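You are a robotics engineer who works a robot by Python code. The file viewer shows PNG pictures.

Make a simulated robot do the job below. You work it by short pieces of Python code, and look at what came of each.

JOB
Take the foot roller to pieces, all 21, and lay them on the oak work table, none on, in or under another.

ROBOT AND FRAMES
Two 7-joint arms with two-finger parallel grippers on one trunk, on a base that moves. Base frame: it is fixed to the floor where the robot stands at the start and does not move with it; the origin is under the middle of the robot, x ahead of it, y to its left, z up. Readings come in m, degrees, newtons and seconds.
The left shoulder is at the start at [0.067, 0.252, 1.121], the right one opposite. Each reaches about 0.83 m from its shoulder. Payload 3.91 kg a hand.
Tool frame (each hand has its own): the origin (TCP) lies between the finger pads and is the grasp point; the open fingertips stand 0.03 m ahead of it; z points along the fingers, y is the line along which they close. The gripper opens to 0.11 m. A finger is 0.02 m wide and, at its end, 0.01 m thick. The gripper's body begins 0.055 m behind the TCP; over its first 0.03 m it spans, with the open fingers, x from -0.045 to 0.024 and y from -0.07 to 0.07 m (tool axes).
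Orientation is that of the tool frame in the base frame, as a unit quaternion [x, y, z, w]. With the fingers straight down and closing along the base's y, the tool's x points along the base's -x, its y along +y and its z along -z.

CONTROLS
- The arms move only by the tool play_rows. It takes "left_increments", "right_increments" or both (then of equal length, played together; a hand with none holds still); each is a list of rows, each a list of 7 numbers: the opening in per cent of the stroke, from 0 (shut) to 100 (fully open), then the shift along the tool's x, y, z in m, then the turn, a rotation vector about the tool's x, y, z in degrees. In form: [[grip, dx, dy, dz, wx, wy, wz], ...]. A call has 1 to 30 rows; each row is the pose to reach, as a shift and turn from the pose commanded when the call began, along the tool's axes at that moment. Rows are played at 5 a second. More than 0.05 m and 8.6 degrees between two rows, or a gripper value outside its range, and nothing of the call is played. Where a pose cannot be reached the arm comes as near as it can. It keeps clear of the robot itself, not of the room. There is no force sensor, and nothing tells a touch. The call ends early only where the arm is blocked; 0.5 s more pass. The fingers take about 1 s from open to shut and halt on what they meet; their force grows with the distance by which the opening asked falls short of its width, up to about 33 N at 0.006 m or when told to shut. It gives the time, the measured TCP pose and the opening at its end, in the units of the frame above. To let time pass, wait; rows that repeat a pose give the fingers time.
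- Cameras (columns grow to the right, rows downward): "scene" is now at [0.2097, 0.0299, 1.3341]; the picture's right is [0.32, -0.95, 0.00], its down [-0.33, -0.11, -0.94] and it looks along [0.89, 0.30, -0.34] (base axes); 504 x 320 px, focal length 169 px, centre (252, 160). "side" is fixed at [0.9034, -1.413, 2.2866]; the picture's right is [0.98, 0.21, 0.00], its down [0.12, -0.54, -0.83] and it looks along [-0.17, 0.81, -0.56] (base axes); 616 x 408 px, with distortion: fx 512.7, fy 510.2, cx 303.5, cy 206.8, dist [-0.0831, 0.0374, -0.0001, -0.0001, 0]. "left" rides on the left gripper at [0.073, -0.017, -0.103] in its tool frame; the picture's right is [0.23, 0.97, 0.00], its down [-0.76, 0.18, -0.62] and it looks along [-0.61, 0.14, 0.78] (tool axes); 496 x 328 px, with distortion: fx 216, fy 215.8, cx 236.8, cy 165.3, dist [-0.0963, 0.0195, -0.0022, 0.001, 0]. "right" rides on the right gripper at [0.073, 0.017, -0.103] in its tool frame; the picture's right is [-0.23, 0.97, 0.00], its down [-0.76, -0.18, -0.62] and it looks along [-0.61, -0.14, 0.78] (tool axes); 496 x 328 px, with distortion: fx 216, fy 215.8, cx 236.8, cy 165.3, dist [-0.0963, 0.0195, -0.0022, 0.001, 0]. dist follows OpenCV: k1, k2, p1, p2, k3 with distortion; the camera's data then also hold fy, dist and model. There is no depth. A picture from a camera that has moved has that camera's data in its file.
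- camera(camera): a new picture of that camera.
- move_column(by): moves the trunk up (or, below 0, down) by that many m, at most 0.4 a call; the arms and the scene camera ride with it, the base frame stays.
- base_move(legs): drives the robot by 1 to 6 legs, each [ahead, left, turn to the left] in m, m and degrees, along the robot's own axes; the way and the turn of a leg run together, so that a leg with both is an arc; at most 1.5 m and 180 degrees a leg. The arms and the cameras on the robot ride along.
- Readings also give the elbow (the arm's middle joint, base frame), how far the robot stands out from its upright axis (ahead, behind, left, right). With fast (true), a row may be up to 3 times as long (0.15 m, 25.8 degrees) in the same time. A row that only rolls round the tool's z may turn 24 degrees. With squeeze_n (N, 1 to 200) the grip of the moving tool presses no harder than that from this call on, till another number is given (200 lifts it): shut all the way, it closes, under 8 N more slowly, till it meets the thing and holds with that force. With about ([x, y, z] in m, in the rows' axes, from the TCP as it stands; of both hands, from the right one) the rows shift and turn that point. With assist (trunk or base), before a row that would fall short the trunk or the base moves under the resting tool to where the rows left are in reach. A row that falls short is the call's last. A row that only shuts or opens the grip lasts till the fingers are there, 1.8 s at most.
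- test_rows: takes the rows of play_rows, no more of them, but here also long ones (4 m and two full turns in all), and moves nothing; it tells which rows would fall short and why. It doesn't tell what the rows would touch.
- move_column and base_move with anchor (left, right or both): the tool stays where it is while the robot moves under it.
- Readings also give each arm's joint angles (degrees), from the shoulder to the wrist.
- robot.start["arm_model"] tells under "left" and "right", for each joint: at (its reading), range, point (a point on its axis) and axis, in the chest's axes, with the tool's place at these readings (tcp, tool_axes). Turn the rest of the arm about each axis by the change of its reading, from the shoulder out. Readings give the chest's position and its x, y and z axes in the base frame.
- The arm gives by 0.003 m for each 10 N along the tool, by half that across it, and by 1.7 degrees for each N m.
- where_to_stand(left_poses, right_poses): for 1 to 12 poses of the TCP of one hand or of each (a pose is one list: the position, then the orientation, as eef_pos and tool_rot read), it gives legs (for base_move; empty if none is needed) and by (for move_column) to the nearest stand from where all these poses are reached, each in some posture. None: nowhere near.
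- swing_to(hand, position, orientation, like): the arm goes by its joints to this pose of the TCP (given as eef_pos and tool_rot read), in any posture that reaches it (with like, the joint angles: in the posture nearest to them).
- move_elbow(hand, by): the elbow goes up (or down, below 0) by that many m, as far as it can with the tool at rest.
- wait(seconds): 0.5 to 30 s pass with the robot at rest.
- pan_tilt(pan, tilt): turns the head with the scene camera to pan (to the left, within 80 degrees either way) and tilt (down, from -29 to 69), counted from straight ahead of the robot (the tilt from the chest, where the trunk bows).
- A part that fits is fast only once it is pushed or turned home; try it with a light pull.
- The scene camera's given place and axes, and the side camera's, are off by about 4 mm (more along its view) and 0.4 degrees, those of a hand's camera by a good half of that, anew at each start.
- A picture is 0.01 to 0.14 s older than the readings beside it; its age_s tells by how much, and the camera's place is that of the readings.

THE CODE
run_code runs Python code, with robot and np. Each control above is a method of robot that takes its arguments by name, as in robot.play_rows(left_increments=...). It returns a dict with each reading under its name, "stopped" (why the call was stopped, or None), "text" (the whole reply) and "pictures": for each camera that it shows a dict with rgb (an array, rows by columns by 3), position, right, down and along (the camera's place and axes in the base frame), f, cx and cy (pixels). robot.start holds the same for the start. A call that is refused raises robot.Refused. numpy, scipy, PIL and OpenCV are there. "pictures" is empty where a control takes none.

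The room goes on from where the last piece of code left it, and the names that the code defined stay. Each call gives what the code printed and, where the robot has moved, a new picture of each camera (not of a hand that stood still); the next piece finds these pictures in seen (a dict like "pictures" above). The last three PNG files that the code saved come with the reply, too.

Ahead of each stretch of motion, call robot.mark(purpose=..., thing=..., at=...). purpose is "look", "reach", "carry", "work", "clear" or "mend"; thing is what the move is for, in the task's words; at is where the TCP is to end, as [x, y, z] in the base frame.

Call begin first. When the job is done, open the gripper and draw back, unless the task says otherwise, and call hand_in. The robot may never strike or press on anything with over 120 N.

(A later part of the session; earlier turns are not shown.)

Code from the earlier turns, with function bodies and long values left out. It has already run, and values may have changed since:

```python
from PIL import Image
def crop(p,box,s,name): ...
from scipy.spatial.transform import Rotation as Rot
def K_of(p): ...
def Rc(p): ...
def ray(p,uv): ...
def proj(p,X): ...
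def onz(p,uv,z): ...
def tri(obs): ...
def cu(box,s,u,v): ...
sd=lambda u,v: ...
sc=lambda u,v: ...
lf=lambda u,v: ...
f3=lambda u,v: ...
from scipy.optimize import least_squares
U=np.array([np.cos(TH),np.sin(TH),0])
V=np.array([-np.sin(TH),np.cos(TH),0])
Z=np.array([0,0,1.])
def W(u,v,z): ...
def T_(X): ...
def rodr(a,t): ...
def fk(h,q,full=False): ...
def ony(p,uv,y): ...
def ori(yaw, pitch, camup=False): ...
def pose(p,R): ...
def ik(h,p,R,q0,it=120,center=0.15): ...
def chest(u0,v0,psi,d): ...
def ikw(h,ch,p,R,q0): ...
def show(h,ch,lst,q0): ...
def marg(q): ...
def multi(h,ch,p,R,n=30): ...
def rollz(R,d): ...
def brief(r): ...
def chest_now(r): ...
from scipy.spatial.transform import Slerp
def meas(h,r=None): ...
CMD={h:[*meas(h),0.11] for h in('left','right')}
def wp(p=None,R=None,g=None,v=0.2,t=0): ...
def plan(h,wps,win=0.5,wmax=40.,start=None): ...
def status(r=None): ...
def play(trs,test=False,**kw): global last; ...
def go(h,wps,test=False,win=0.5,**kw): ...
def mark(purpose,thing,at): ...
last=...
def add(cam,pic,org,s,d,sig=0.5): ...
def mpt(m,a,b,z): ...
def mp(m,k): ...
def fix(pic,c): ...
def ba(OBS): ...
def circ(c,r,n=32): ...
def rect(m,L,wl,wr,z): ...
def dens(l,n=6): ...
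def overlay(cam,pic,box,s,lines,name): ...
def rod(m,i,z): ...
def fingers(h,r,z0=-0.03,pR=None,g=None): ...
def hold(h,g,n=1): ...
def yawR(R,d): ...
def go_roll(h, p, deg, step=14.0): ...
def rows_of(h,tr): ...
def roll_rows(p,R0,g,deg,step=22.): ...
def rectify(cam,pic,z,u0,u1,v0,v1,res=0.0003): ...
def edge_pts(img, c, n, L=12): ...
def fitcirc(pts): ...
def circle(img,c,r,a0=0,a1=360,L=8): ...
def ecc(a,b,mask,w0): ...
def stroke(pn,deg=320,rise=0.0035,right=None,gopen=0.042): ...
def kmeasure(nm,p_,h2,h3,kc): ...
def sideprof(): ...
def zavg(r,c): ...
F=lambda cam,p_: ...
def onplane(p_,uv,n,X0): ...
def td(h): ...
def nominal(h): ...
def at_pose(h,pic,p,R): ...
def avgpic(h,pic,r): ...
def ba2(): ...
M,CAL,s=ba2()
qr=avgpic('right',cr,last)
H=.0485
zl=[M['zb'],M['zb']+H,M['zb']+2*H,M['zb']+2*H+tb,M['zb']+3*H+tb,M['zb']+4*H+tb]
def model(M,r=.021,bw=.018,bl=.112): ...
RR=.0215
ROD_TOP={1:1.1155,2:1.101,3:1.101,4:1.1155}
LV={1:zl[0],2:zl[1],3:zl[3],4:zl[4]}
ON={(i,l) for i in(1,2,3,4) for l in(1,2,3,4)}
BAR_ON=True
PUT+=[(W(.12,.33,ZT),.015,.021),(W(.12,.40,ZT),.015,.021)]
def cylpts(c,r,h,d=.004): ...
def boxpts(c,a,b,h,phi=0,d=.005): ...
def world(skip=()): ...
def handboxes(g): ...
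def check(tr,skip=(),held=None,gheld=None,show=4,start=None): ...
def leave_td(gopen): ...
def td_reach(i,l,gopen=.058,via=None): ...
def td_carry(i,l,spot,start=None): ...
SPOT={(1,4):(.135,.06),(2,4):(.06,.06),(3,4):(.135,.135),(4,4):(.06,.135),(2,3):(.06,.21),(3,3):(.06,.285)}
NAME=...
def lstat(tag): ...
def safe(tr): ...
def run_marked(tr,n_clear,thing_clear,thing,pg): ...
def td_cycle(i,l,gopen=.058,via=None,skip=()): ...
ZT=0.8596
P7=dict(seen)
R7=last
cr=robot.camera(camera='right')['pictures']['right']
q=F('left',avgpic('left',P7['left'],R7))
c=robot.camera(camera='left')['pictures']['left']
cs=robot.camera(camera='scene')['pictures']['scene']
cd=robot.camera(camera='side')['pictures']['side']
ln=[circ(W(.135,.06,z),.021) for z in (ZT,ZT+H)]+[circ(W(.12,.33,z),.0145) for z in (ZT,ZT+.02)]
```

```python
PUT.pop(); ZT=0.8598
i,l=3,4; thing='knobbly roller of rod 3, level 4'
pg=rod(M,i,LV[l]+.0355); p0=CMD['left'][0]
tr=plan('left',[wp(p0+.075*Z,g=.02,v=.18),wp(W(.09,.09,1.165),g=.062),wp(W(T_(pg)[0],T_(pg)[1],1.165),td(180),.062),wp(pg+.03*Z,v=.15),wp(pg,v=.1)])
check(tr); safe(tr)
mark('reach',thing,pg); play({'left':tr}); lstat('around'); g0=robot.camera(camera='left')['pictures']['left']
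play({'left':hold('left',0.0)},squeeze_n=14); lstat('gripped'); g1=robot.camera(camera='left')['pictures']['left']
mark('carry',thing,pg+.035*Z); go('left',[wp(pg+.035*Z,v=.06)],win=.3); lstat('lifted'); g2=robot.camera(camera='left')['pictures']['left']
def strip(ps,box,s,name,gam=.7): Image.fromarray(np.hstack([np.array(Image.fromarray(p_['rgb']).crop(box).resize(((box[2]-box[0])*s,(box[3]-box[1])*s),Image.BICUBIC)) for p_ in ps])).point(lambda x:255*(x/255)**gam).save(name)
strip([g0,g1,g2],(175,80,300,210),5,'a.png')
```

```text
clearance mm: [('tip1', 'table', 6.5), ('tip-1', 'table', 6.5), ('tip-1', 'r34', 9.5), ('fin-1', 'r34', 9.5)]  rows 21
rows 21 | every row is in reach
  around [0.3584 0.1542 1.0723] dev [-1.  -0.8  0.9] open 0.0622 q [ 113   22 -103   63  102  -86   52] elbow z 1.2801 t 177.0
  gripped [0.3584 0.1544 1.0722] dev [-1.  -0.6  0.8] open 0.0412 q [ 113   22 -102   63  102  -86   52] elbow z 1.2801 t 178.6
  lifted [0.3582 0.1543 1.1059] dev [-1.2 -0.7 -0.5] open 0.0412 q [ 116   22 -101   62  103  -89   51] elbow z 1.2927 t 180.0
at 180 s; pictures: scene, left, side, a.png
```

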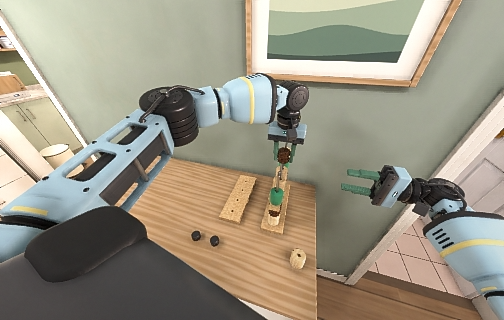

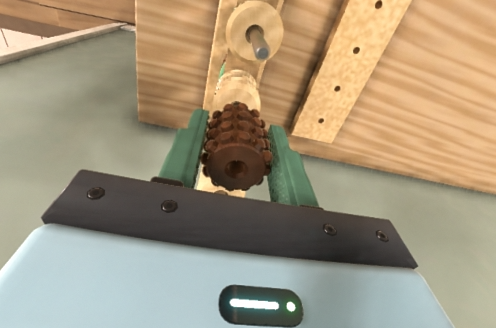

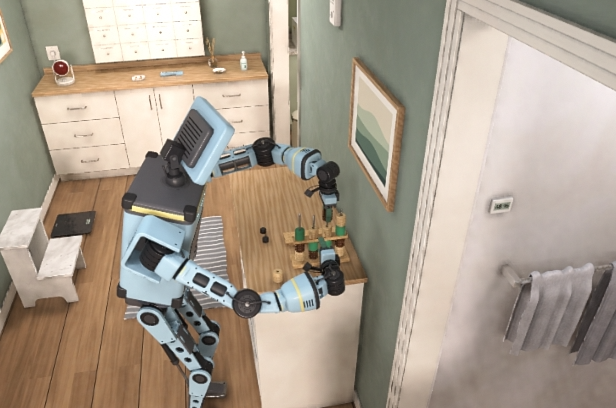

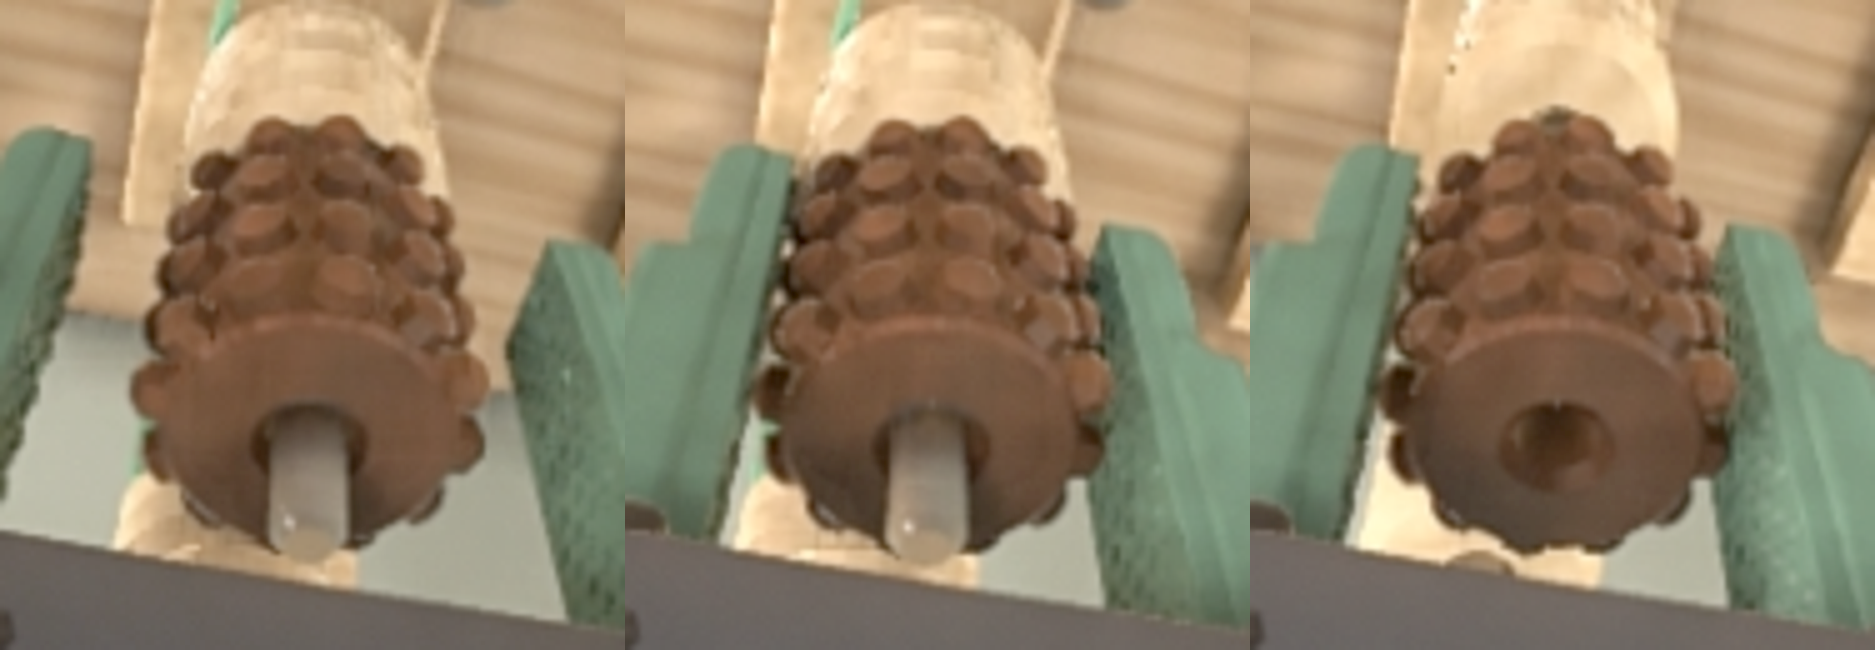

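```python
a=qr['rgb'].astype(float); b=cr['rgb'].astype(float); b*=a[100:200,20:100].mean()/b[100:200,20:100].mean()
d=np.clip(128+3*(a-b),0,255).astype(np.uint8); crop({'rgb':d},(30,0,290,205),6,'a.png')
tr2,pl,held=td_carry(2,4,(.06,.06),start=(rod(M,2,LV[4]+.0355),td(180),0))
for p,R,g in tr2: print(T_(p)-[0,0,.0355],g)
```

```text
[0.3022 0.155  1.0413] 0.0
[0.3022 0.155  1.0559] 0.0
[0.3022 0.155  1.0802] 0.0
[0.3021 0.1549 1.1045] 0.0
[0.293  0.151  1.1236] 0.0
[0.2695 0.1407 1.1321] 0.0
[0.2361 0.1261 1.1322] 0.0
[0.1998 0.1103 1.1315] 0.0
[0.1679 0.0966 1.1261] 0.0
[0.1415 0.0862 1.107 ] 0.0
[0.1222 0.0797 1.0747] 0.0
[0.1054 0.0744 1.041 ] 0.0
[0.0878 0.0688 1.0056] 0.0
[0.0724 0.0639 0.9716] 0.0
[0.0627 0.0609 0.9342] 0.0
[0.06   0.06   0.9019] 0.0
[0.06   0.06   0.8811] 0.0
[0.06  0.06  0.869] 0.0
[0.06   0.06   0.8623] 0.0
[0.06   0.06   0.8598] 0.0
at 180 s; pictures: a.png
```

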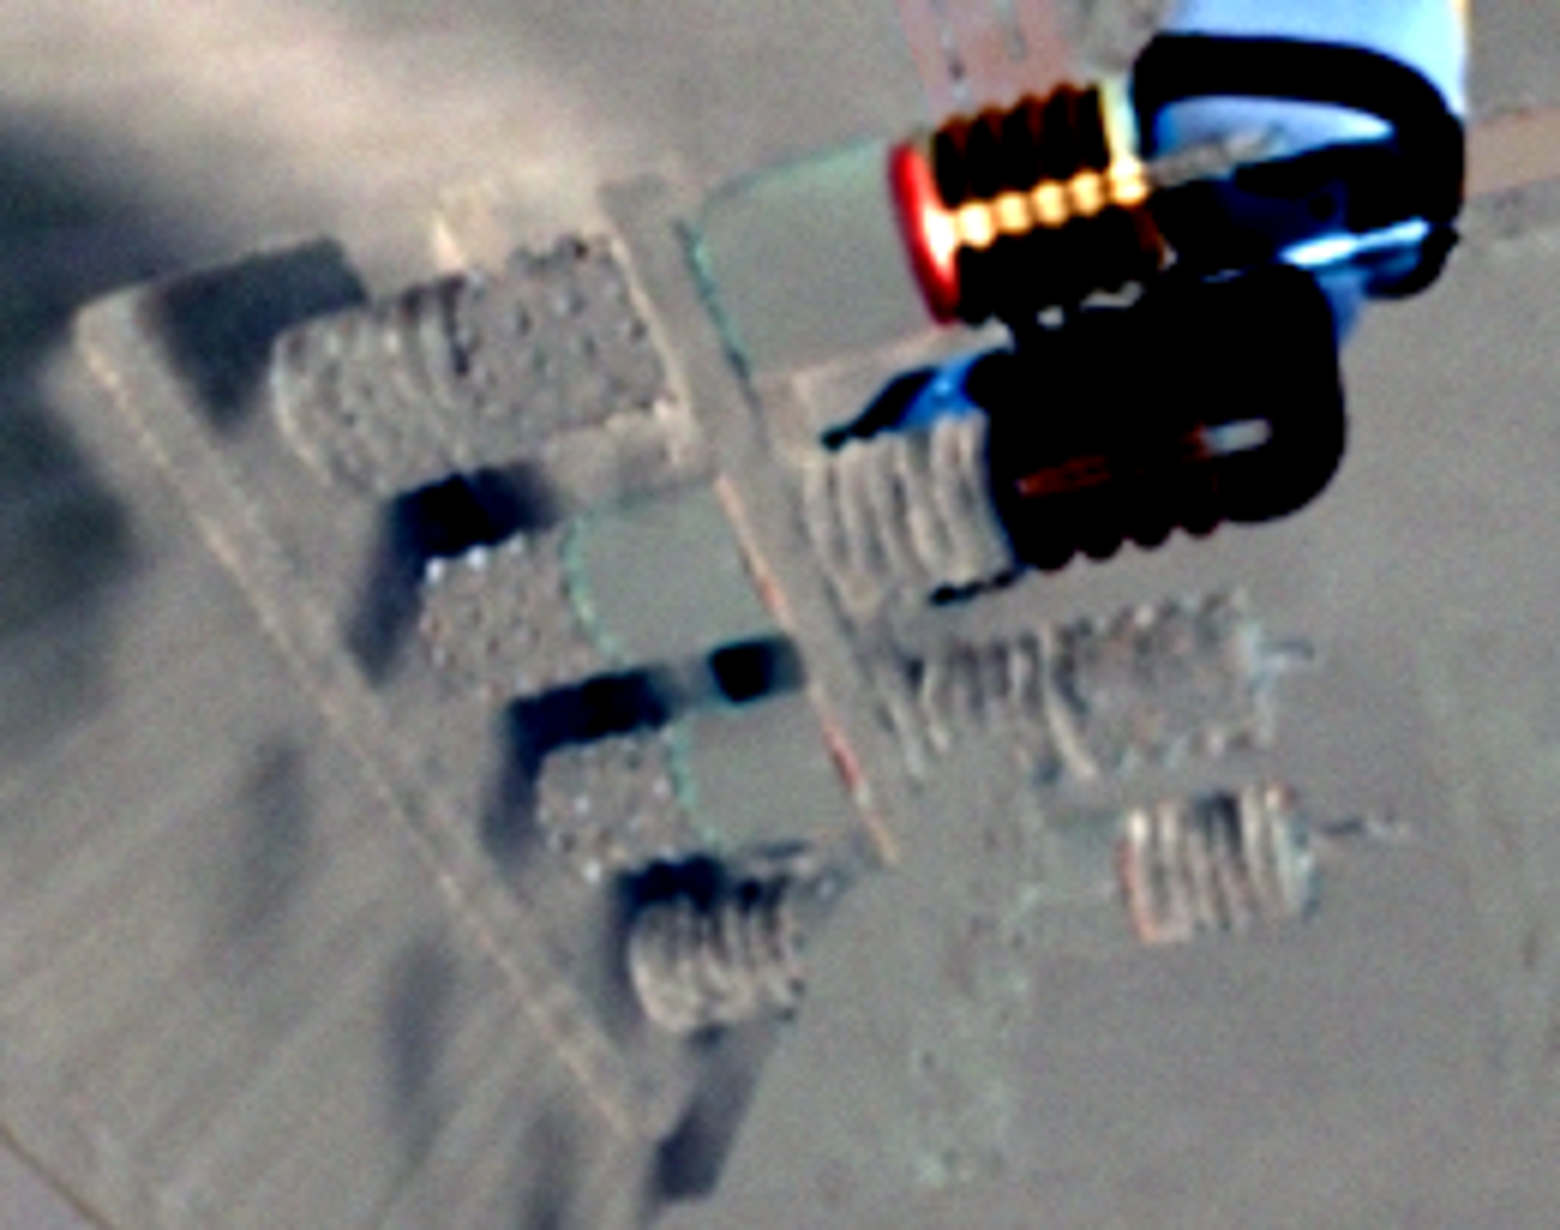

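```python
SPOT.update({(3,4):(.40,.48),(4,4):(.33,.48),(2,3):(.26,.48),(3,3):(.19,.48)})
off=.0355; pl=W(*SPOT[3,4],ZT+off); p0=CMD['left'][0]
tr=plan('left',[wp(np.r_[p0[:2],1.101+off+.03],v=.1),wp(W(.365,.25,1.16),v=.16),wp(pl+.07*Z-.03*V,v=.18),wp(pl+.025*Z,v=.12)])
check(tr,skip=['r34'],held=(td(180).T@(-off*Z),['rod3','bar','r33']),gheld=.042); safe(tr)
mark('carry',thing,pl); play({'left':tr}); lstat('above'); g3=robot.camera(camera='left')['pictures']['left']
strip([g1,g2,g3],(175,80,300,210),5,'a.png')
```

```text
clearance mm: [('held', 'r44', 14.2), ('tip1', 'rod3', 18.2), ('tip-1', 'rod3', 18.2), ('fin1', 'rod3', 18.6)] off rod 0.0 rows 19
rows 19 | every row is in reach
  above [0.3986 0.4785 0.9209] dev [-1.4 -1.5  0.6] open 0.0412 q [  97   46 -104   46  100  -73   11] elbow z 1.1943 t 184.0
at 184 s; pictures: scene, left, side, a.png
```

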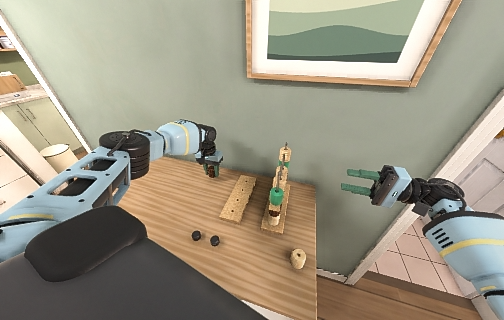

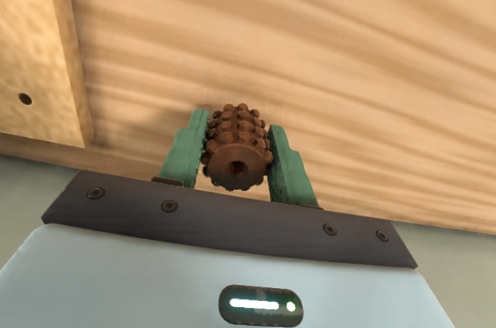

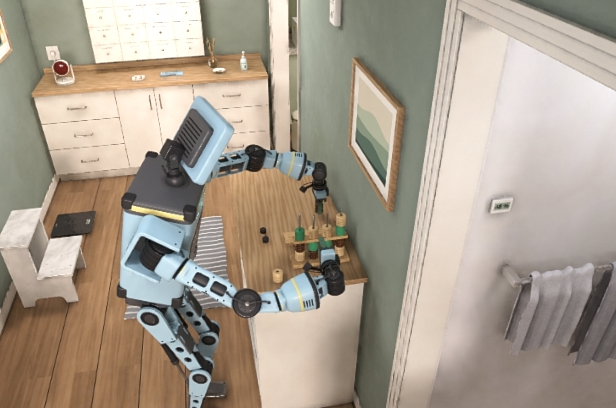

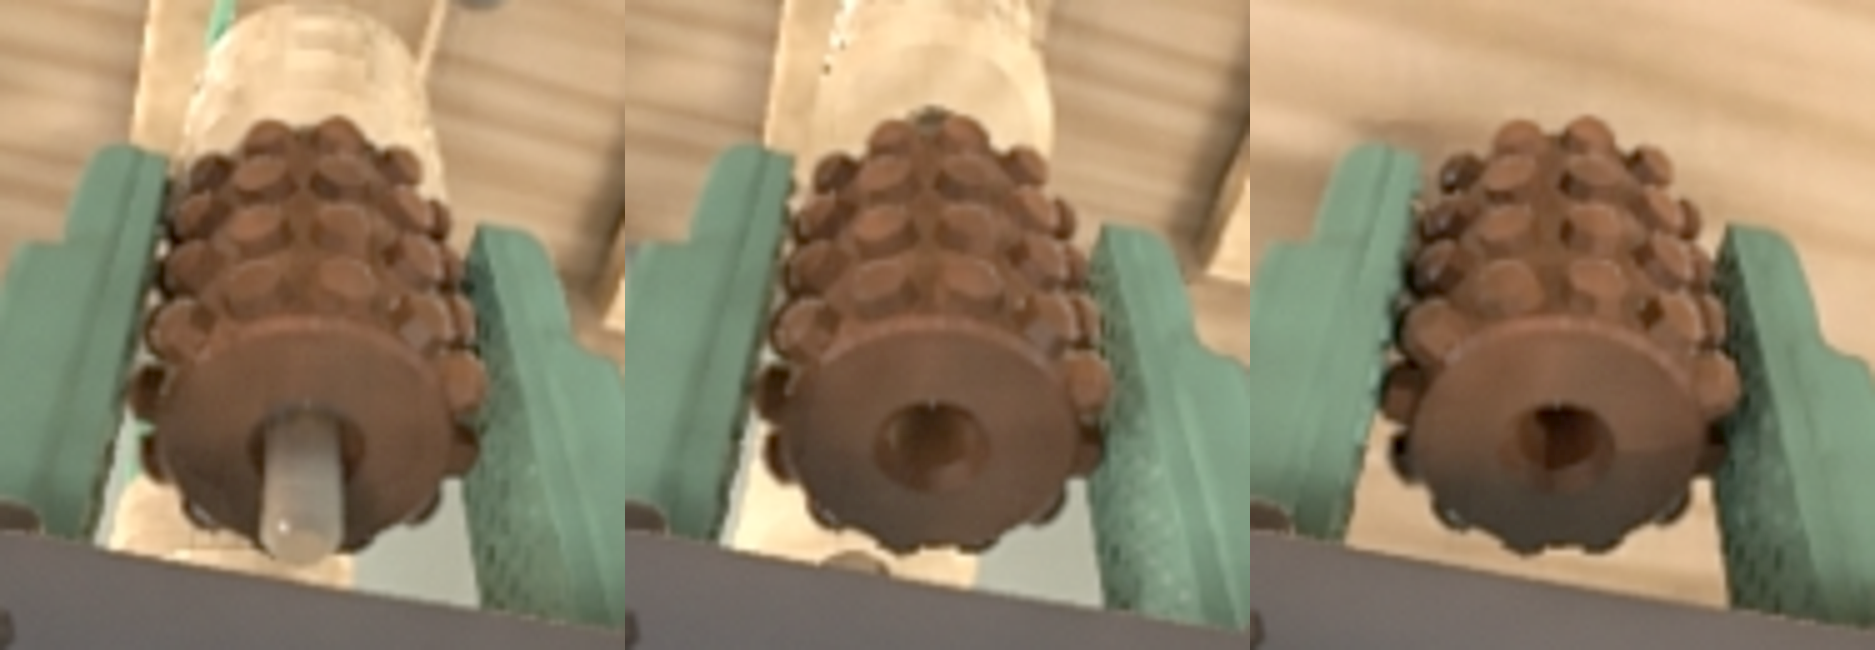

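```python
go('left',[wp(pl,v=.06)],win=.3); lstat('set down'); ON.discard((3,4)); PUT.append((W(*SPOT[3,4],ZT),RR,H))
def td_reach(i,l,gopen=.058):
    zt_=LV[l]+.0355 if l==4 else 1.0515
    pg=rod(M,i,zt_); first,st=leave_td(gopen); p0=st[0]; t0=T_(p0); tg=T_(pg); zh=1.16
    wps=[wp(p0+.085*Z,v=.16),wp(W(.5*(t0[0]+tg[0])-.01,.27,zh-.01),g=.062),wp(W(tg[0]-(.008 if i==4 else 0),tg[1],zh),td(180),.062),wp(pg+.03*Z,v=.15),wp(pg,v=.09)]
    return first+plan('left',wps,start=st),pg
def td_carry(i,l,spot,start=None):
    st=start or CMD['left']; pg=st[0]; off=pg[2]-LV[l]; pl=W(*spot,ZT+off); tg=T_(pg)
    ztop=ROD_TOP[i]+off+(.03 if i<4 else .026)
    wps=[wp(np.r_[pg[:2],ztop],v=.1),wp(W(tg[0]+.25*(spot[0]-tg[0])-(.01 if i==4 else 0),.25,ztop-.005),v=.16),wp(pl+.085*Z-.01*V,v=.18),wp(pl+.025*Z,v=.15),wp(pl,v=.06)]
    return plan('left',wps,start=st),pl,(st[1].T@(rod(M,i,LV[l])-pg),['rod%d'%i,'bar']+['r%d%d'%(i,k) for k in range(1,l)])
def snap(): return robot.camera(camera='left')['pictures']['left']
def td_cycle(i,l,gopen=.058):
    thing='%s roller of rod %d, level %d'%(NAME[i,l],i,l)
    tr,pg=td_reach(i,l,gopen); assert check(tr,skip=['put%d'%(len(PUT)-1)])>0.002
    tr2,pl,held=td_carry(i,l,SPOT[i,l],start=(pg,td(180),0)); assert check(tr2,skip=['r%d%d'%(i,l)],held=held,gheld=.042,start=(pg,td(180),0))>0.002
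    safe(tr); safe(tr+tr2)
    mark('clear','the roller just set down',CMD['left'][0]); play({'left':tr[:1]})
    mark('reach',thing,pg); play({'left':tr[1:]+[(pg,td(180),0.0)]},squeeze_n=14); d=lstat('gripped'); a=snap()
    assert .036<last['left_opening']<.047 and abs(d).max()<3.5
    mark('carry',thing,pl); play({'left':tr2}); ON.discard((i,l)); PUT.append((W(*SPOT[i,l],ZT),RR,H)); d=lstat('set down'); b=snap()
    strip([a,b],(175,70,300,210),5,'a.png')
    assert .036<last['left_opening']<.047 and abs(d).max()<4.5
ON.discard((2,4)); print(sorted(ON))
td_cycle(4,4)
```

```text
set down [0.4002 0.4804 0.8964] dev [0.2 0.4 1.1] open 0.0412 q [  94   44 -103   42  100  -71    9] elbow z 1.1784 t 185.1
[(1, 1), (1, 2), (1, 3), (2, 1), (2, 2), (2, 3), (3, 1), (3, 2), (3, 3), (4, 1), (4, 2), (4, 3), (4, 4)]
  clearance mm: [('tip1', 'table', 4.5), ('tip-1', 'table', 4.5), ('tip-1', 'rod4', 7.4), ('tip-1', 'r44', 9.4)]  rows 20
  clearance mm: [('tip1', 'table', 4.5), ('tip-1', 'table', 4.5), ('tip1', 'r43', 5.7), ('tip-1', 'r43', 5.7)] off rod 0.6 rows 24
rows 20 | every row is in reach
rows 44 | every row is in reach
  gripped [0.4151 0.1552 1.0712] dev [-1.5  0.1 -0.2] open 0.0414 q [109  10 -99  33  99 -90  35] elbow z 1.2599 t 191.3
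  set down [0.3322 0.4794 0.8955] dev [ 2.2 -0.6  0.2] open 0.0413 q [  98   59 -108   72   94  -67   25] elbow z 1.2021 t 196.4
at 196 s; pictures: scene, left, side, a.png
```

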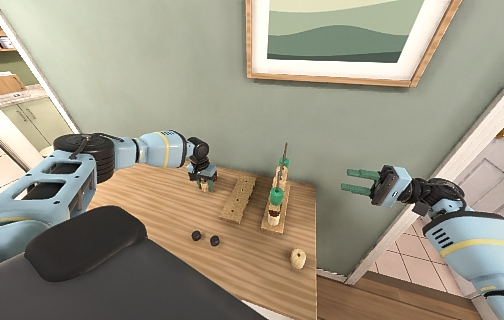

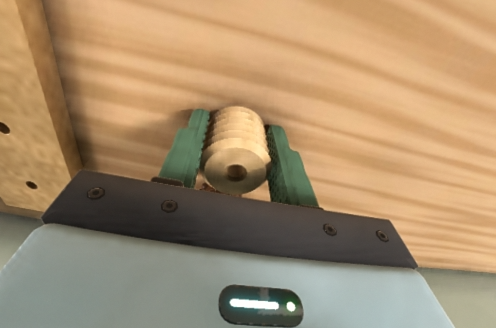

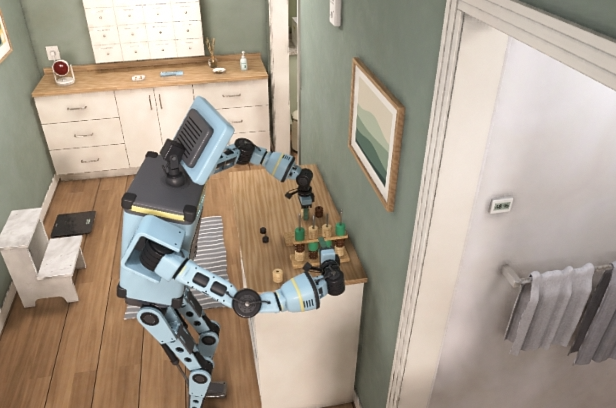

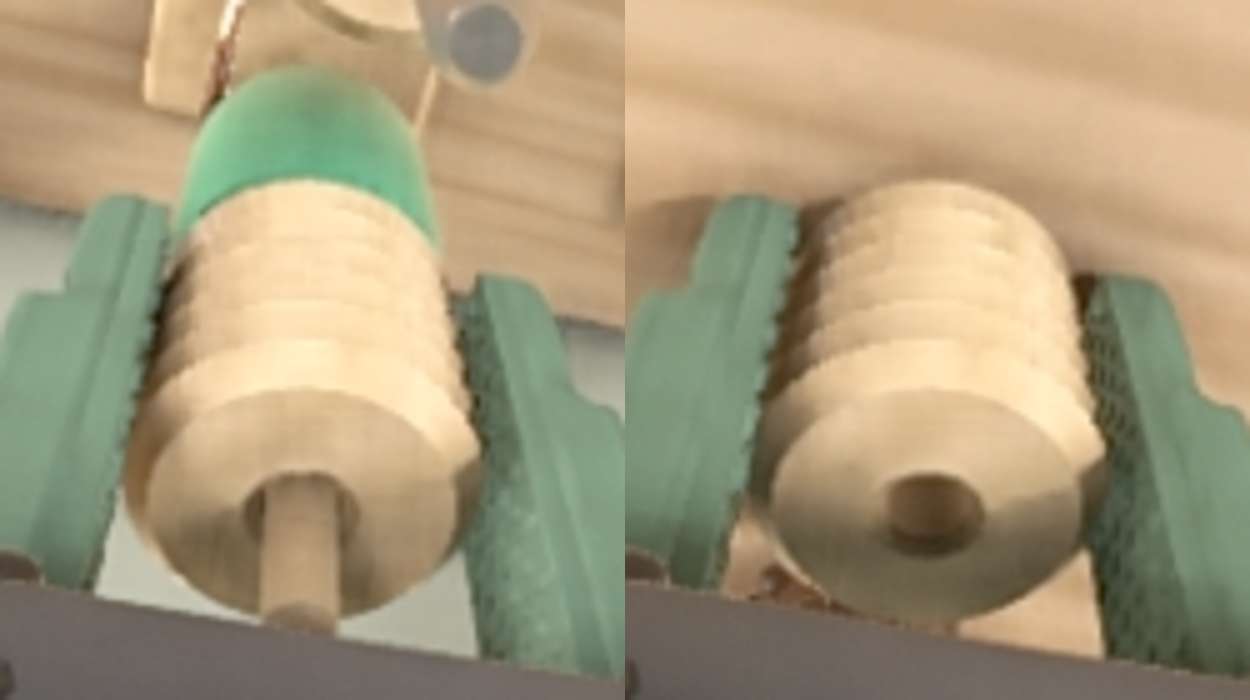

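```python
SPOT.update({(3,3):(.26,.48),(2,3):(.19,.48)})
td_cycle(3,3)
```

```text
clearance mm: [('tip1', 'table', 4.5), ('tip-1', 'table', 4.5), ('body', 'rod3', 5.5), ('bump', 'rod4', 9.4)]  rows 21
  clearance mm: [('body', 'rod3', 6.8), ('bump', 'rod4', 9.4), ('held', 'r43', 14.2), ('tip1', 'rod3', 18.2)] off rod 0.0 rows 26
rows 21 | every row is in reach
rows 47 | every row is in reach
  gripped [0.3575 0.1542 1.0513] dev [-1.9 -0.8 -0.2] open 0.0409 q [ 111   22 -102   63  100  -84   52] elbow z 1.2662 t 202.7
  set down [0.2601 0.4785 0.9243] dev [ 0.1 -1.5  0.4] open 0.0409 q [ 105   71 -112   94   89  -69   35] elbow z 1.2246 t 208.2
at 208 s; pictures: scene, left, side, a.png
```

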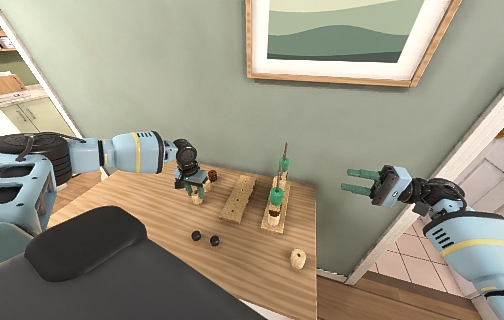

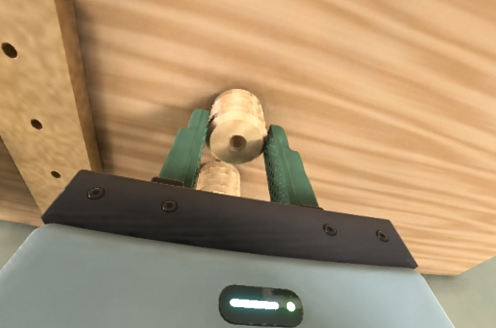

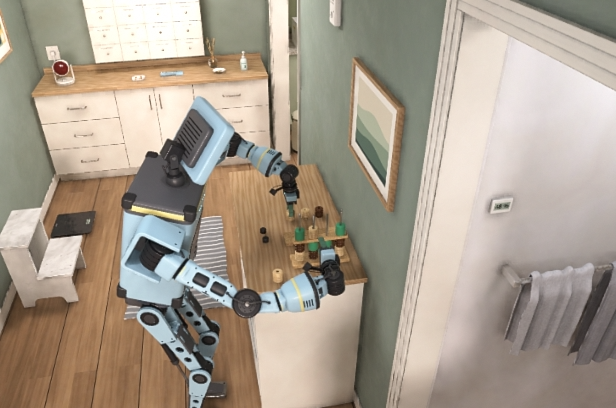

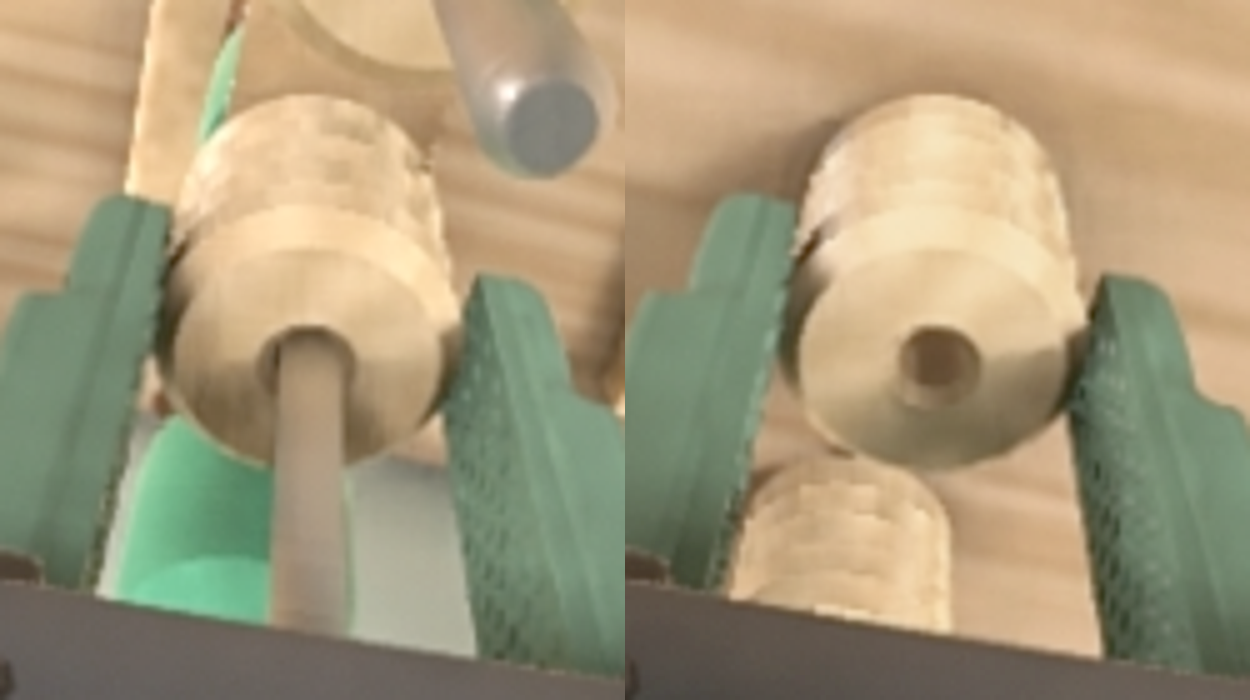

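```python
td_cycle(2,3)
```

```text
clearance mm: [('body', 'rod2', 5.5), ('tip-1', 'r23', 9.5), ('tip1', 'r23', 9.5), ('bump', 'rod3', 10.9)]  rows 20
  clearance mm: [('body', 'rod2', 6.8), ('bump', 'rod3', 11.6), ('held', 'r13', 14.2), ('tip1', 'rod2', 18.2)] off rod 0.0 rows 26
rows 20 | every row is in reach
rows 46 | every row is in reach
  gripped [0.3014 0.155  1.0516] dev [-0.8  0.1  0.1] open 0.041 q [ 113   28 -103   82   99  -83   64] elbow z 1.2737 t 214.4
  set down [0.1904 0.48   0.9241] dev [ 0.4 -0.   0.2] open 0.041 q [ 101   81 -109  110   82  -70   42] elbow z 1.223 t 219.9
at 220 s; pictures: scene, left, side, a.png
```

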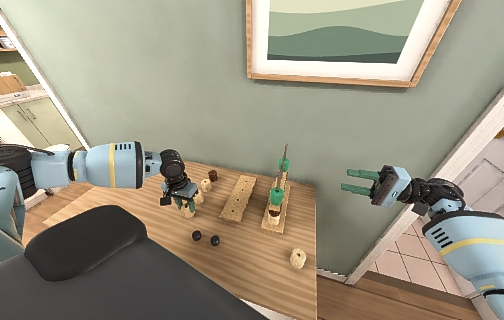

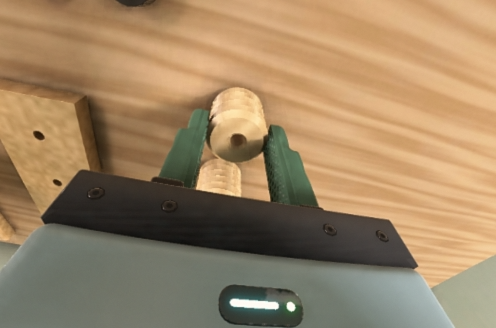

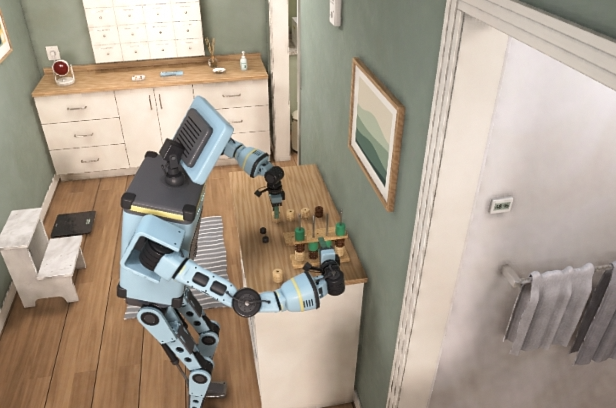

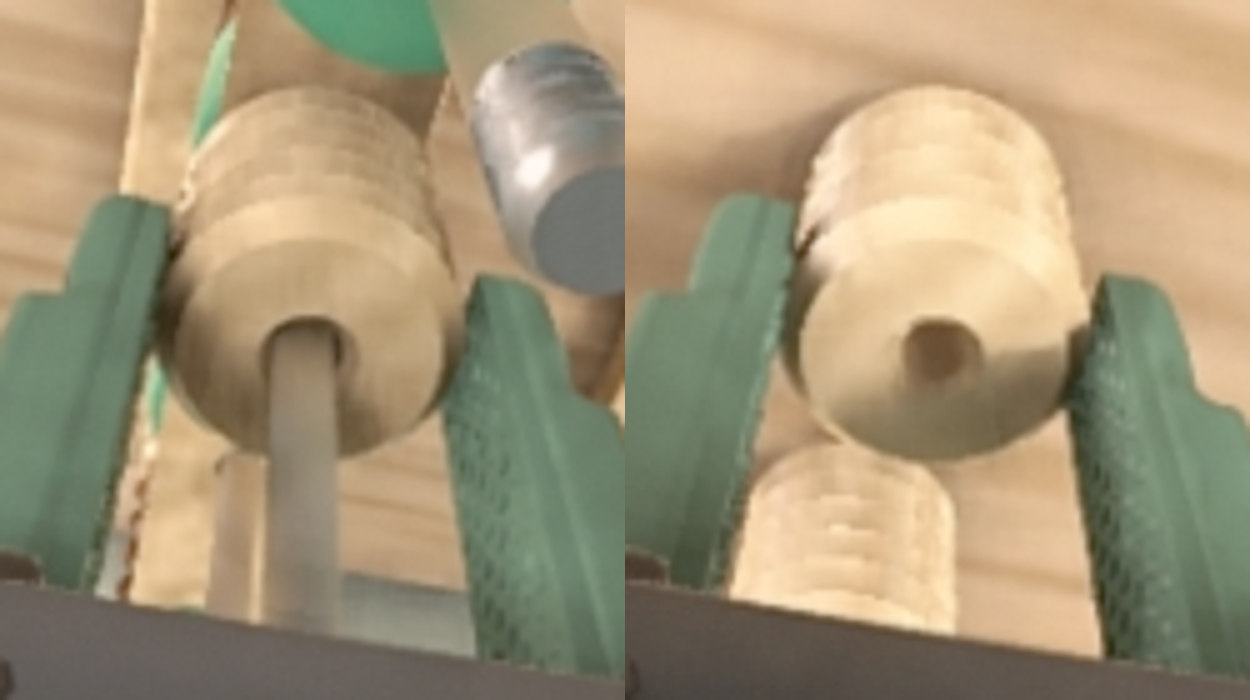

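```python
PITCH=27; HC=.032
def sd_(yaw): return ori(yaw,PITCH,True)
def planC(wps,s,start,win=.5):
    p,R,g=start; tr=plan('left',wps,win,start=(p+s*R[:,2],R,g)); return [(c-s*R_[:,2],R_,g_) for c,R_,g_ in tr]
def mid(Ra,Rb,a): return Slerp([0,1],Rot.from_matrix([Ra,Rb]))(a).as_matrix()
def side_pre(i,l,s,yaw,g,start,du=0):
    # from the piece just let go to a pose short of the roller
    R=sd_(yaw); C=rod(M,i,LV[l]+HC)+du*U; p0,R0,g0=start; c0=p0+s*R0[:,2]; t0=T_(c0); pre=C-.055*R[:,2]; tp=T_(pre)
    back=c0-.055*R0[:,2]+.03*Z; zh=max(.99,tp[2]+.03)
    wps=[wp(c0-.035*R0[:,2]+.008*Z,v=.12),wp(np.r_[back[:2],max(back[2],.965)],v=.16),wp(W(.5*(t0[0]-.05+tp[0]),.36,zh),mid(R0,R,.75),g),wp(pre-.03*R[:,2],R),wp(pre,v=.1)]
    return planC(wps,s,start),C,R
def side_carry(i,l,spot,s,start,yaw2=0):
    p,R,g=start; C=p+s*R[:,2]; off=C[2]-LV[l]; tg=T_(C); pl=W(*spot,ZT+off); R2=sd_(yaw2); ztop=ROD_TOP[i]+off+.034
    wps=[wp(np.r_[C[:2],ztop],v=.13),wp(W(tg[0]+.2*(spot[0]-tg[0]),.26,ztop-.005),mid(R,R2,.2),v=.18),wp(pl+.10*Z-.02*V,R2,v=.2),wp(pl+.025*Z,v=.15),wp(pl,v=.06)]
    return planC(wps,s,start),pl-s*R2[:,2],(R.T@(rod(M,i,LV[l])-p),['rod%d'%i,'bar','base']+['r%d%d'%(i,k) for k in range(1,l)])
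GRID=[(u,v) for u in(.40,.33,.26,.19) for v in(.735,.66,.585)]
ORDER=[(4,3),(1,3),(1,2),(2,2),(3,2),(4,2),(1,1),(2,1),(3,1),(4,1)]
SPOT.update(dict(zip(ORDER,GRID)))
i,l=4,3; s_=.01; R=sd_(-84); C=rod(M,i,LV[l]+HC); pre=C-.06*R[:,2]
first,st=leave_td(.058); c0=st[0]+s_*st[1][:,2]
tr=planC([wp(c0+.06*Z,v=.16),wp(W(.3,.36,1.06),mid(st[1],R,.6),.062),wp(pre-.03*R[:,2],R),wp(pre,v=.1)],s_,st)
tin=planC([wp(C,v=.08)],s_,tr[-1],.3)
check(first+tr+tin,skip=['put%d'%(len(PUT)-1)]); safe(tr+tin)
tr2,pl,held=side_carry(i,l,SPOT[i,l],s_,(tin[-1][0],R,0)); check(tr2,skip=['r43'],held=held,gheld=.042,start=tin[-1])
safe(tr+tin+tr2[:12])
```

```text
clearance mm: [('fin1', 'rod3', 6.0), ('tip-1', 'r43', 9.5), ('fin-1', 'r43', 9.6), ('tip1', 'r43', 9.6)]  rows 27
rows 26 | every row is in reach
  clearance mm: [('tip1', 'table', 13.6), ('tip-1', 'table', 13.6), ('tip1', 'bar', 15.4), ('tip-1', 'bar', 15.4)] off rod 1.1 rows 29
rows 38 | every row is in reach
at 220 s; pictures: scene, side
```

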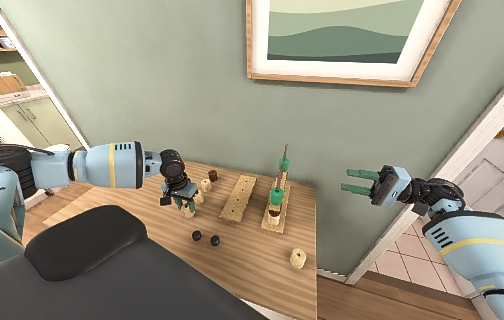

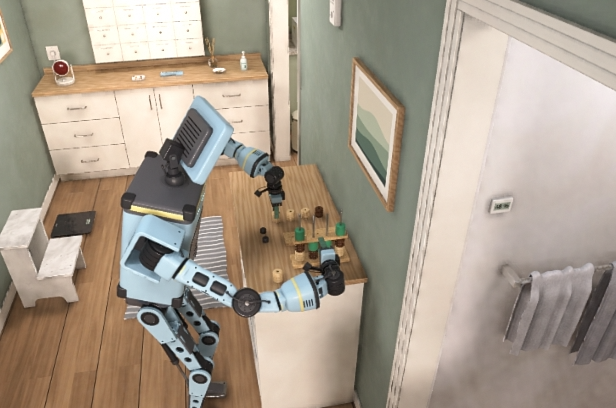

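```python
thing='green roller of rod 4, level 3'
mark('clear','the roller just set down',CMD['left'][0]); play({'left':first})
mark('reach',thing,tin[-1][0]); play({'left':tr}); lstat('pre')
def cmdpic(pic):
    # camera pose from the mean of the commanded pose and the two readings
    a=avgpic('left',pic,last); b=at_pose('left',pic,CMD['left'][0],CMD['left'][1]); a['position']=(a['position']+b['position'])/2
    a['right'],a['down'],a['along']=Rot.from_matrix([Rc(a),Rc(b)]).mean().as_matrix(); return a
def model2():
    L_=[circ(rod(M,i,LV[l]+z),.021) for i,l in ON for z in(0,H)]+[[rod(M,i,M['zb']),rod(M,i,ROD_TOP[i])] for i in(1,2,3,4)]+[rect(M,M['L'],M['wl'],M['wr'],M['zb'])]
    if BAR_ON: L_+=[rect(M,.112,.018,.018,z) for z in zl[2:4]]
    return L_
c=cmdpic(snap()); overlay('left',c,(130,0,496,230),4,model2(),'a.png');
```

```text
pre [0.4109 0.2175 1.0511] dev [ 0.9  0.4 -0.1] open 0.0614 q [ 89  43 -79  59 141 -59 101] elbow z 1.1708 t 224.8
at 225 s; pictures: scene, left, side, a.png
```

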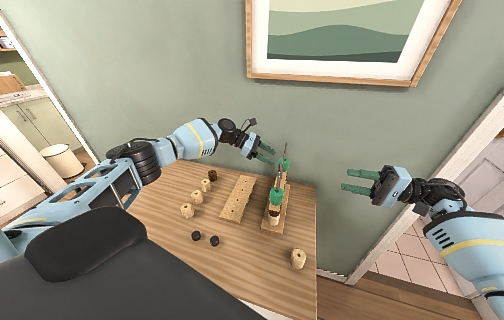

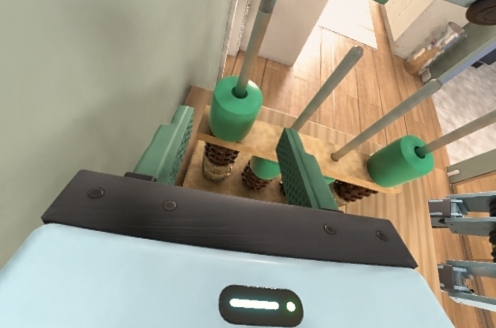

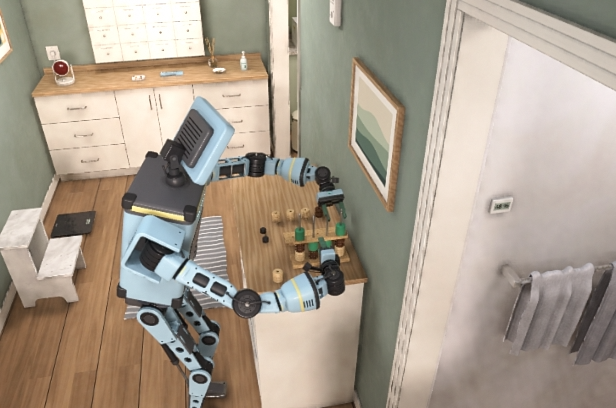

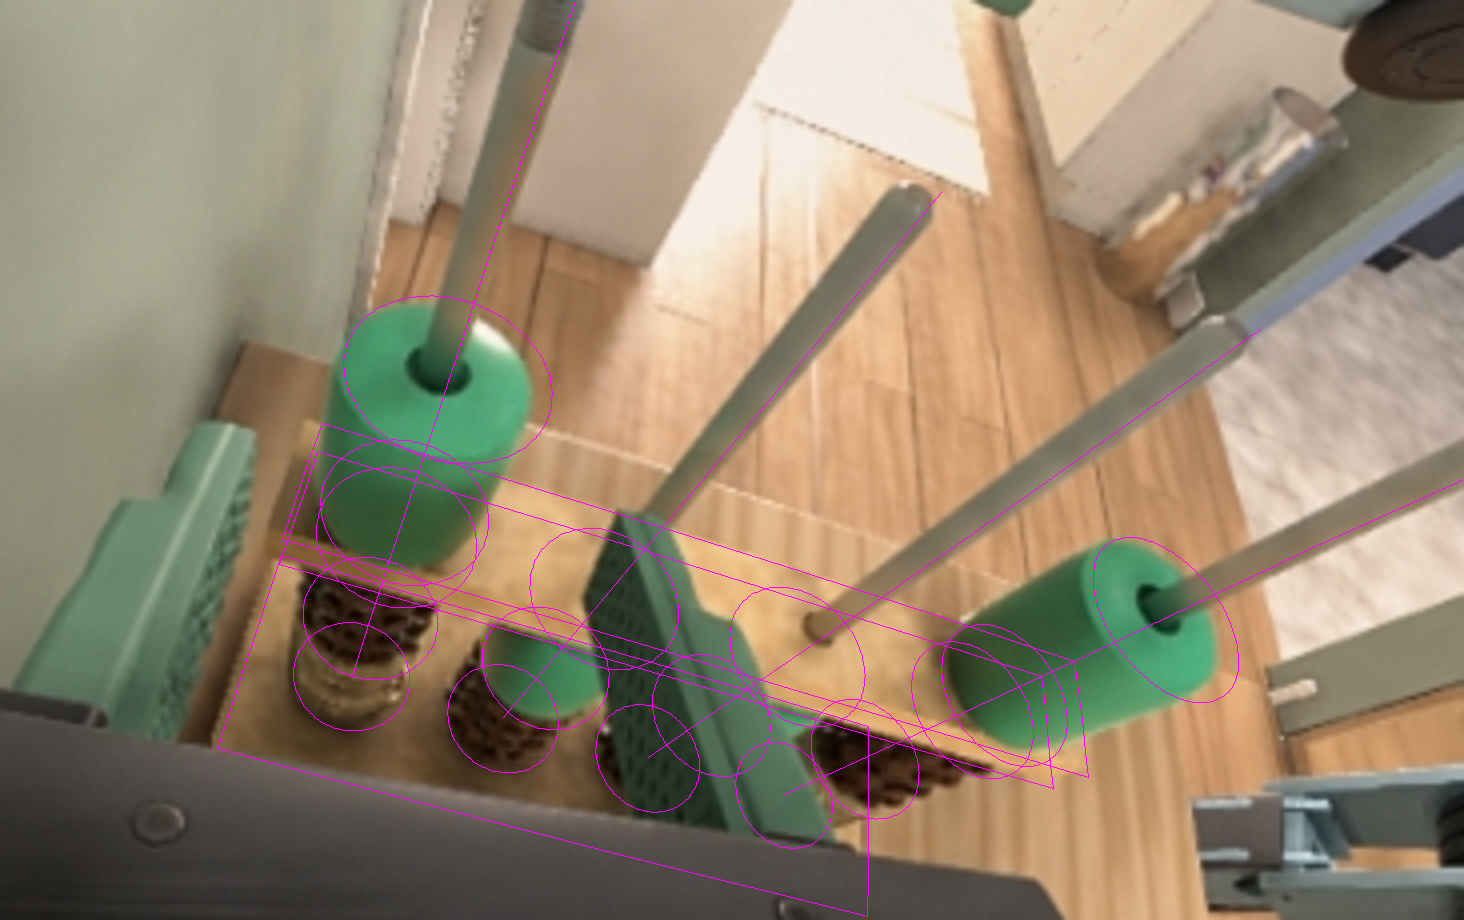

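```python
def refit(c,org,s,pts):
    q=F('left',c)
    def res(x):
        m=dict(M,uc=x[0],vc=x[1],phi=x[2])
        return np.r_[np.concatenate([proj(q,rod(m,i,z))[0]-cu(org,s,*uv) for i,z,uv in pts]),(x[2]-M['phi'])/.005]
    r=least_squares(res,[M['uc'],M['vc'],M['phi']],x_scale=.001); print(r.x,r.fun.round(1)); return r.x
x=refit(c,(130,0),4,[(4,zl[4],(438,370)),(3,1.101,(914,194)),(2,1.101,(1225,328)),(2,zl[3],(818,628)),(1,zl[4],(1158,608))])
crop(c,(240,0,496,260),5,'a.png')
```

```text
[0.3347 0.1553 0.0035] [-1.9  0.4  0.8 -2.5  3.9 -1.7 -1.6  1.4 -1.1  1.2  0.5]
at 225 s; pictures: a.png
```

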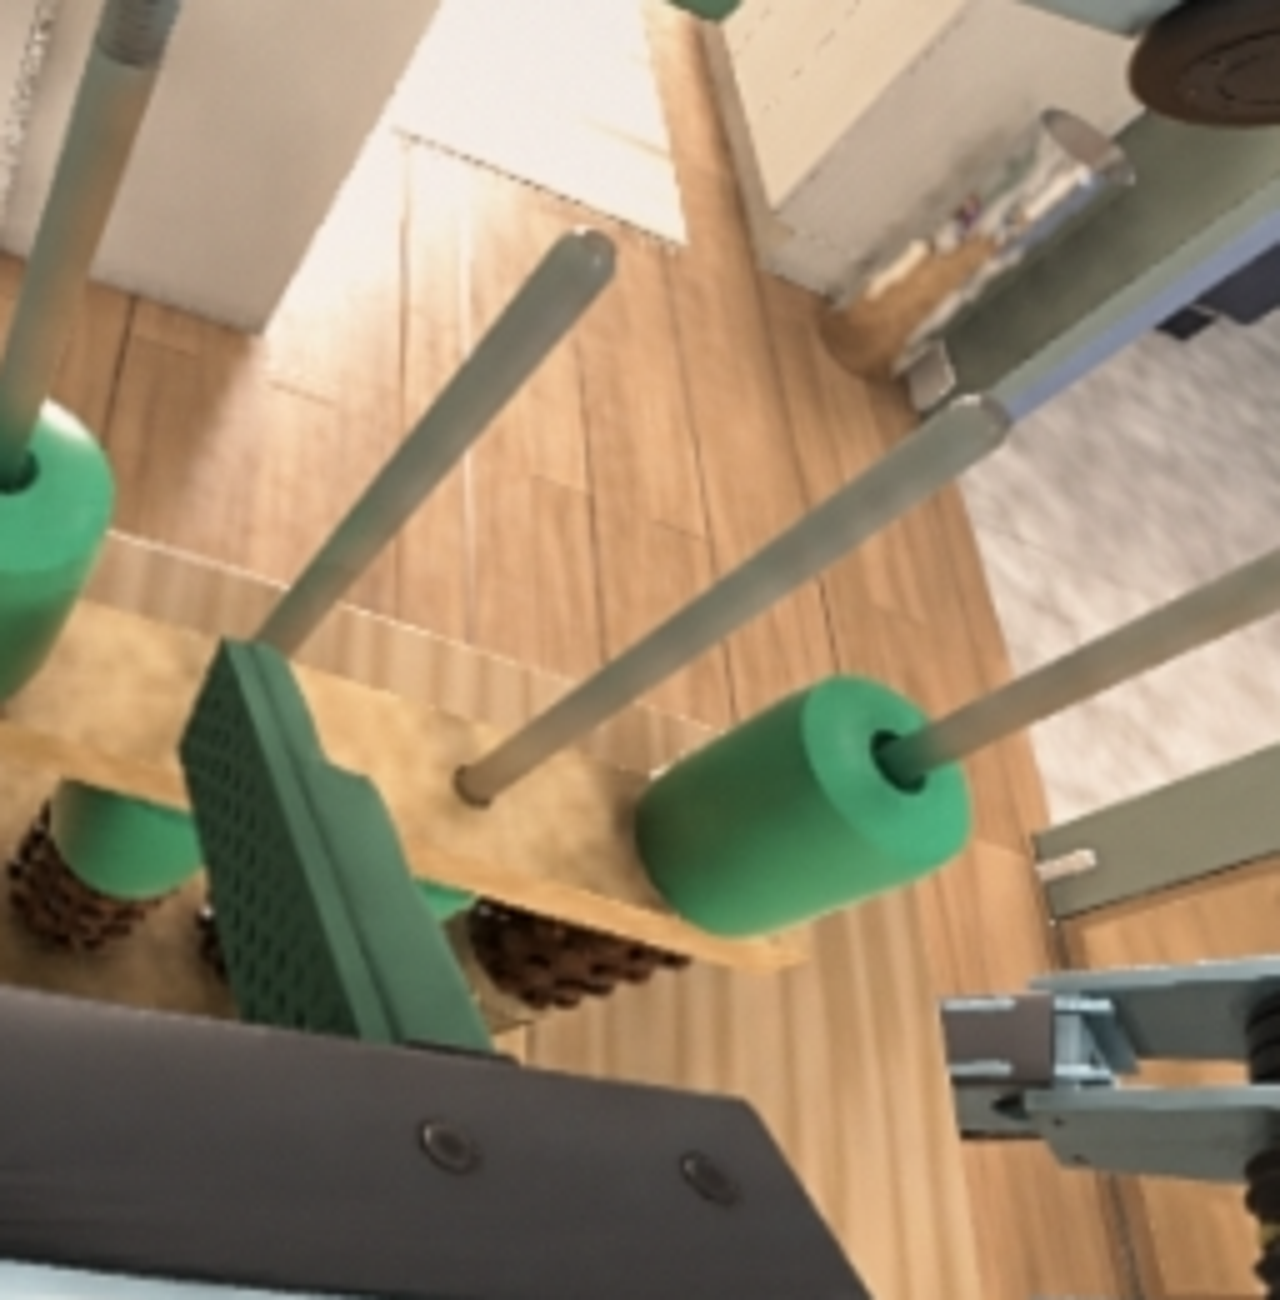

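```python
q=F('left',c)
for i,z,uv in [(4,zl[4],(438,370)),(2,zl[3],(818,628)),(1,zl[4],(1158,608))]: print(i,T_(onz(q,cu((130,0),4,*uv),z)),T_(rod(M,i,z)))
for i,uv in [(4,(550,15)),(4,(447,340)),(3,(912,200)),(3,(665,505)),(2,(1222,332)),(2,(830,620)),(1,(1455,465))]: print(i,T_(onplane(q,cu((130,0),4,*uv),V,W(0,.155,0))),T_(rod(M,i,0))[0].round(4))
```

```text
4 [0.4192 0.1546 1.0359] [0.4166 0.1551 1.0359]
2 [0.3043 0.153  0.9874] [0.3022 0.155  0.9874]
1 [0.2474 0.1532 1.0359] [0.245  0.1549 1.0359]
4 [0.4191 0.155  1.1044] 0.4166
4 [0.4192 0.155  1.0445] 0.4166
3 [0.3622 0.155  1.0985] 0.3594
3 [0.3627 0.155  1.0179] 0.3594
2 [0.3064 0.155  1.0983] 0.3022
2 [0.3061 0.155  0.9952] 0.3022
1 [0.2494 0.155  1.0934] 0.245
at 225 s; pictures: none, as the robot has not moved
```

```python
M.update(uc=.3332,vc=.1545)
i,l=4,3; C=rod(M,i,LV[l]+HC)
tin=planC([wp(C,v=.08)],s_,tuple(CMD['left']),.3)
play({'left':tin+[(tin[-1][0],R,0.0)]},squeeze_n=14); d=lstat('gripped'); a=snap()
assert .036<last['left_opening']<.047 and abs(d).max()<3.5
tr2,pl,held=side_carry(i,l,SPOT[i,l],s_,tuple(CMD['left'])); check(tr2,skip=['r43'],held=held,gheld=.042); safe(tr2)
n=len(tr2)-6; print(T_(tr2[n-1][0]))
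strip([a],(130,30,380,210),5,'a.png')
```

```text
gripped [0.417  0.1632 1.0238] dev [-1.1 -0.2 -0.1] open 0.0413 q [ 87  35 -78  54 139 -56 101] elbow z 1.1522 t 227.9
  clearance mm: [('tip1', 'table', 13.6), ('tip-1', 'table', 13.6), ('tip1', 'bar', 15.4), ('tip-1', 'bar', 15.4)] off rod 1.1 rows 29
rows 29 | every row is in reach
[0.3915 0.7056 0.9926]
at 228 s; pictures: scene, left, side, a.png
```

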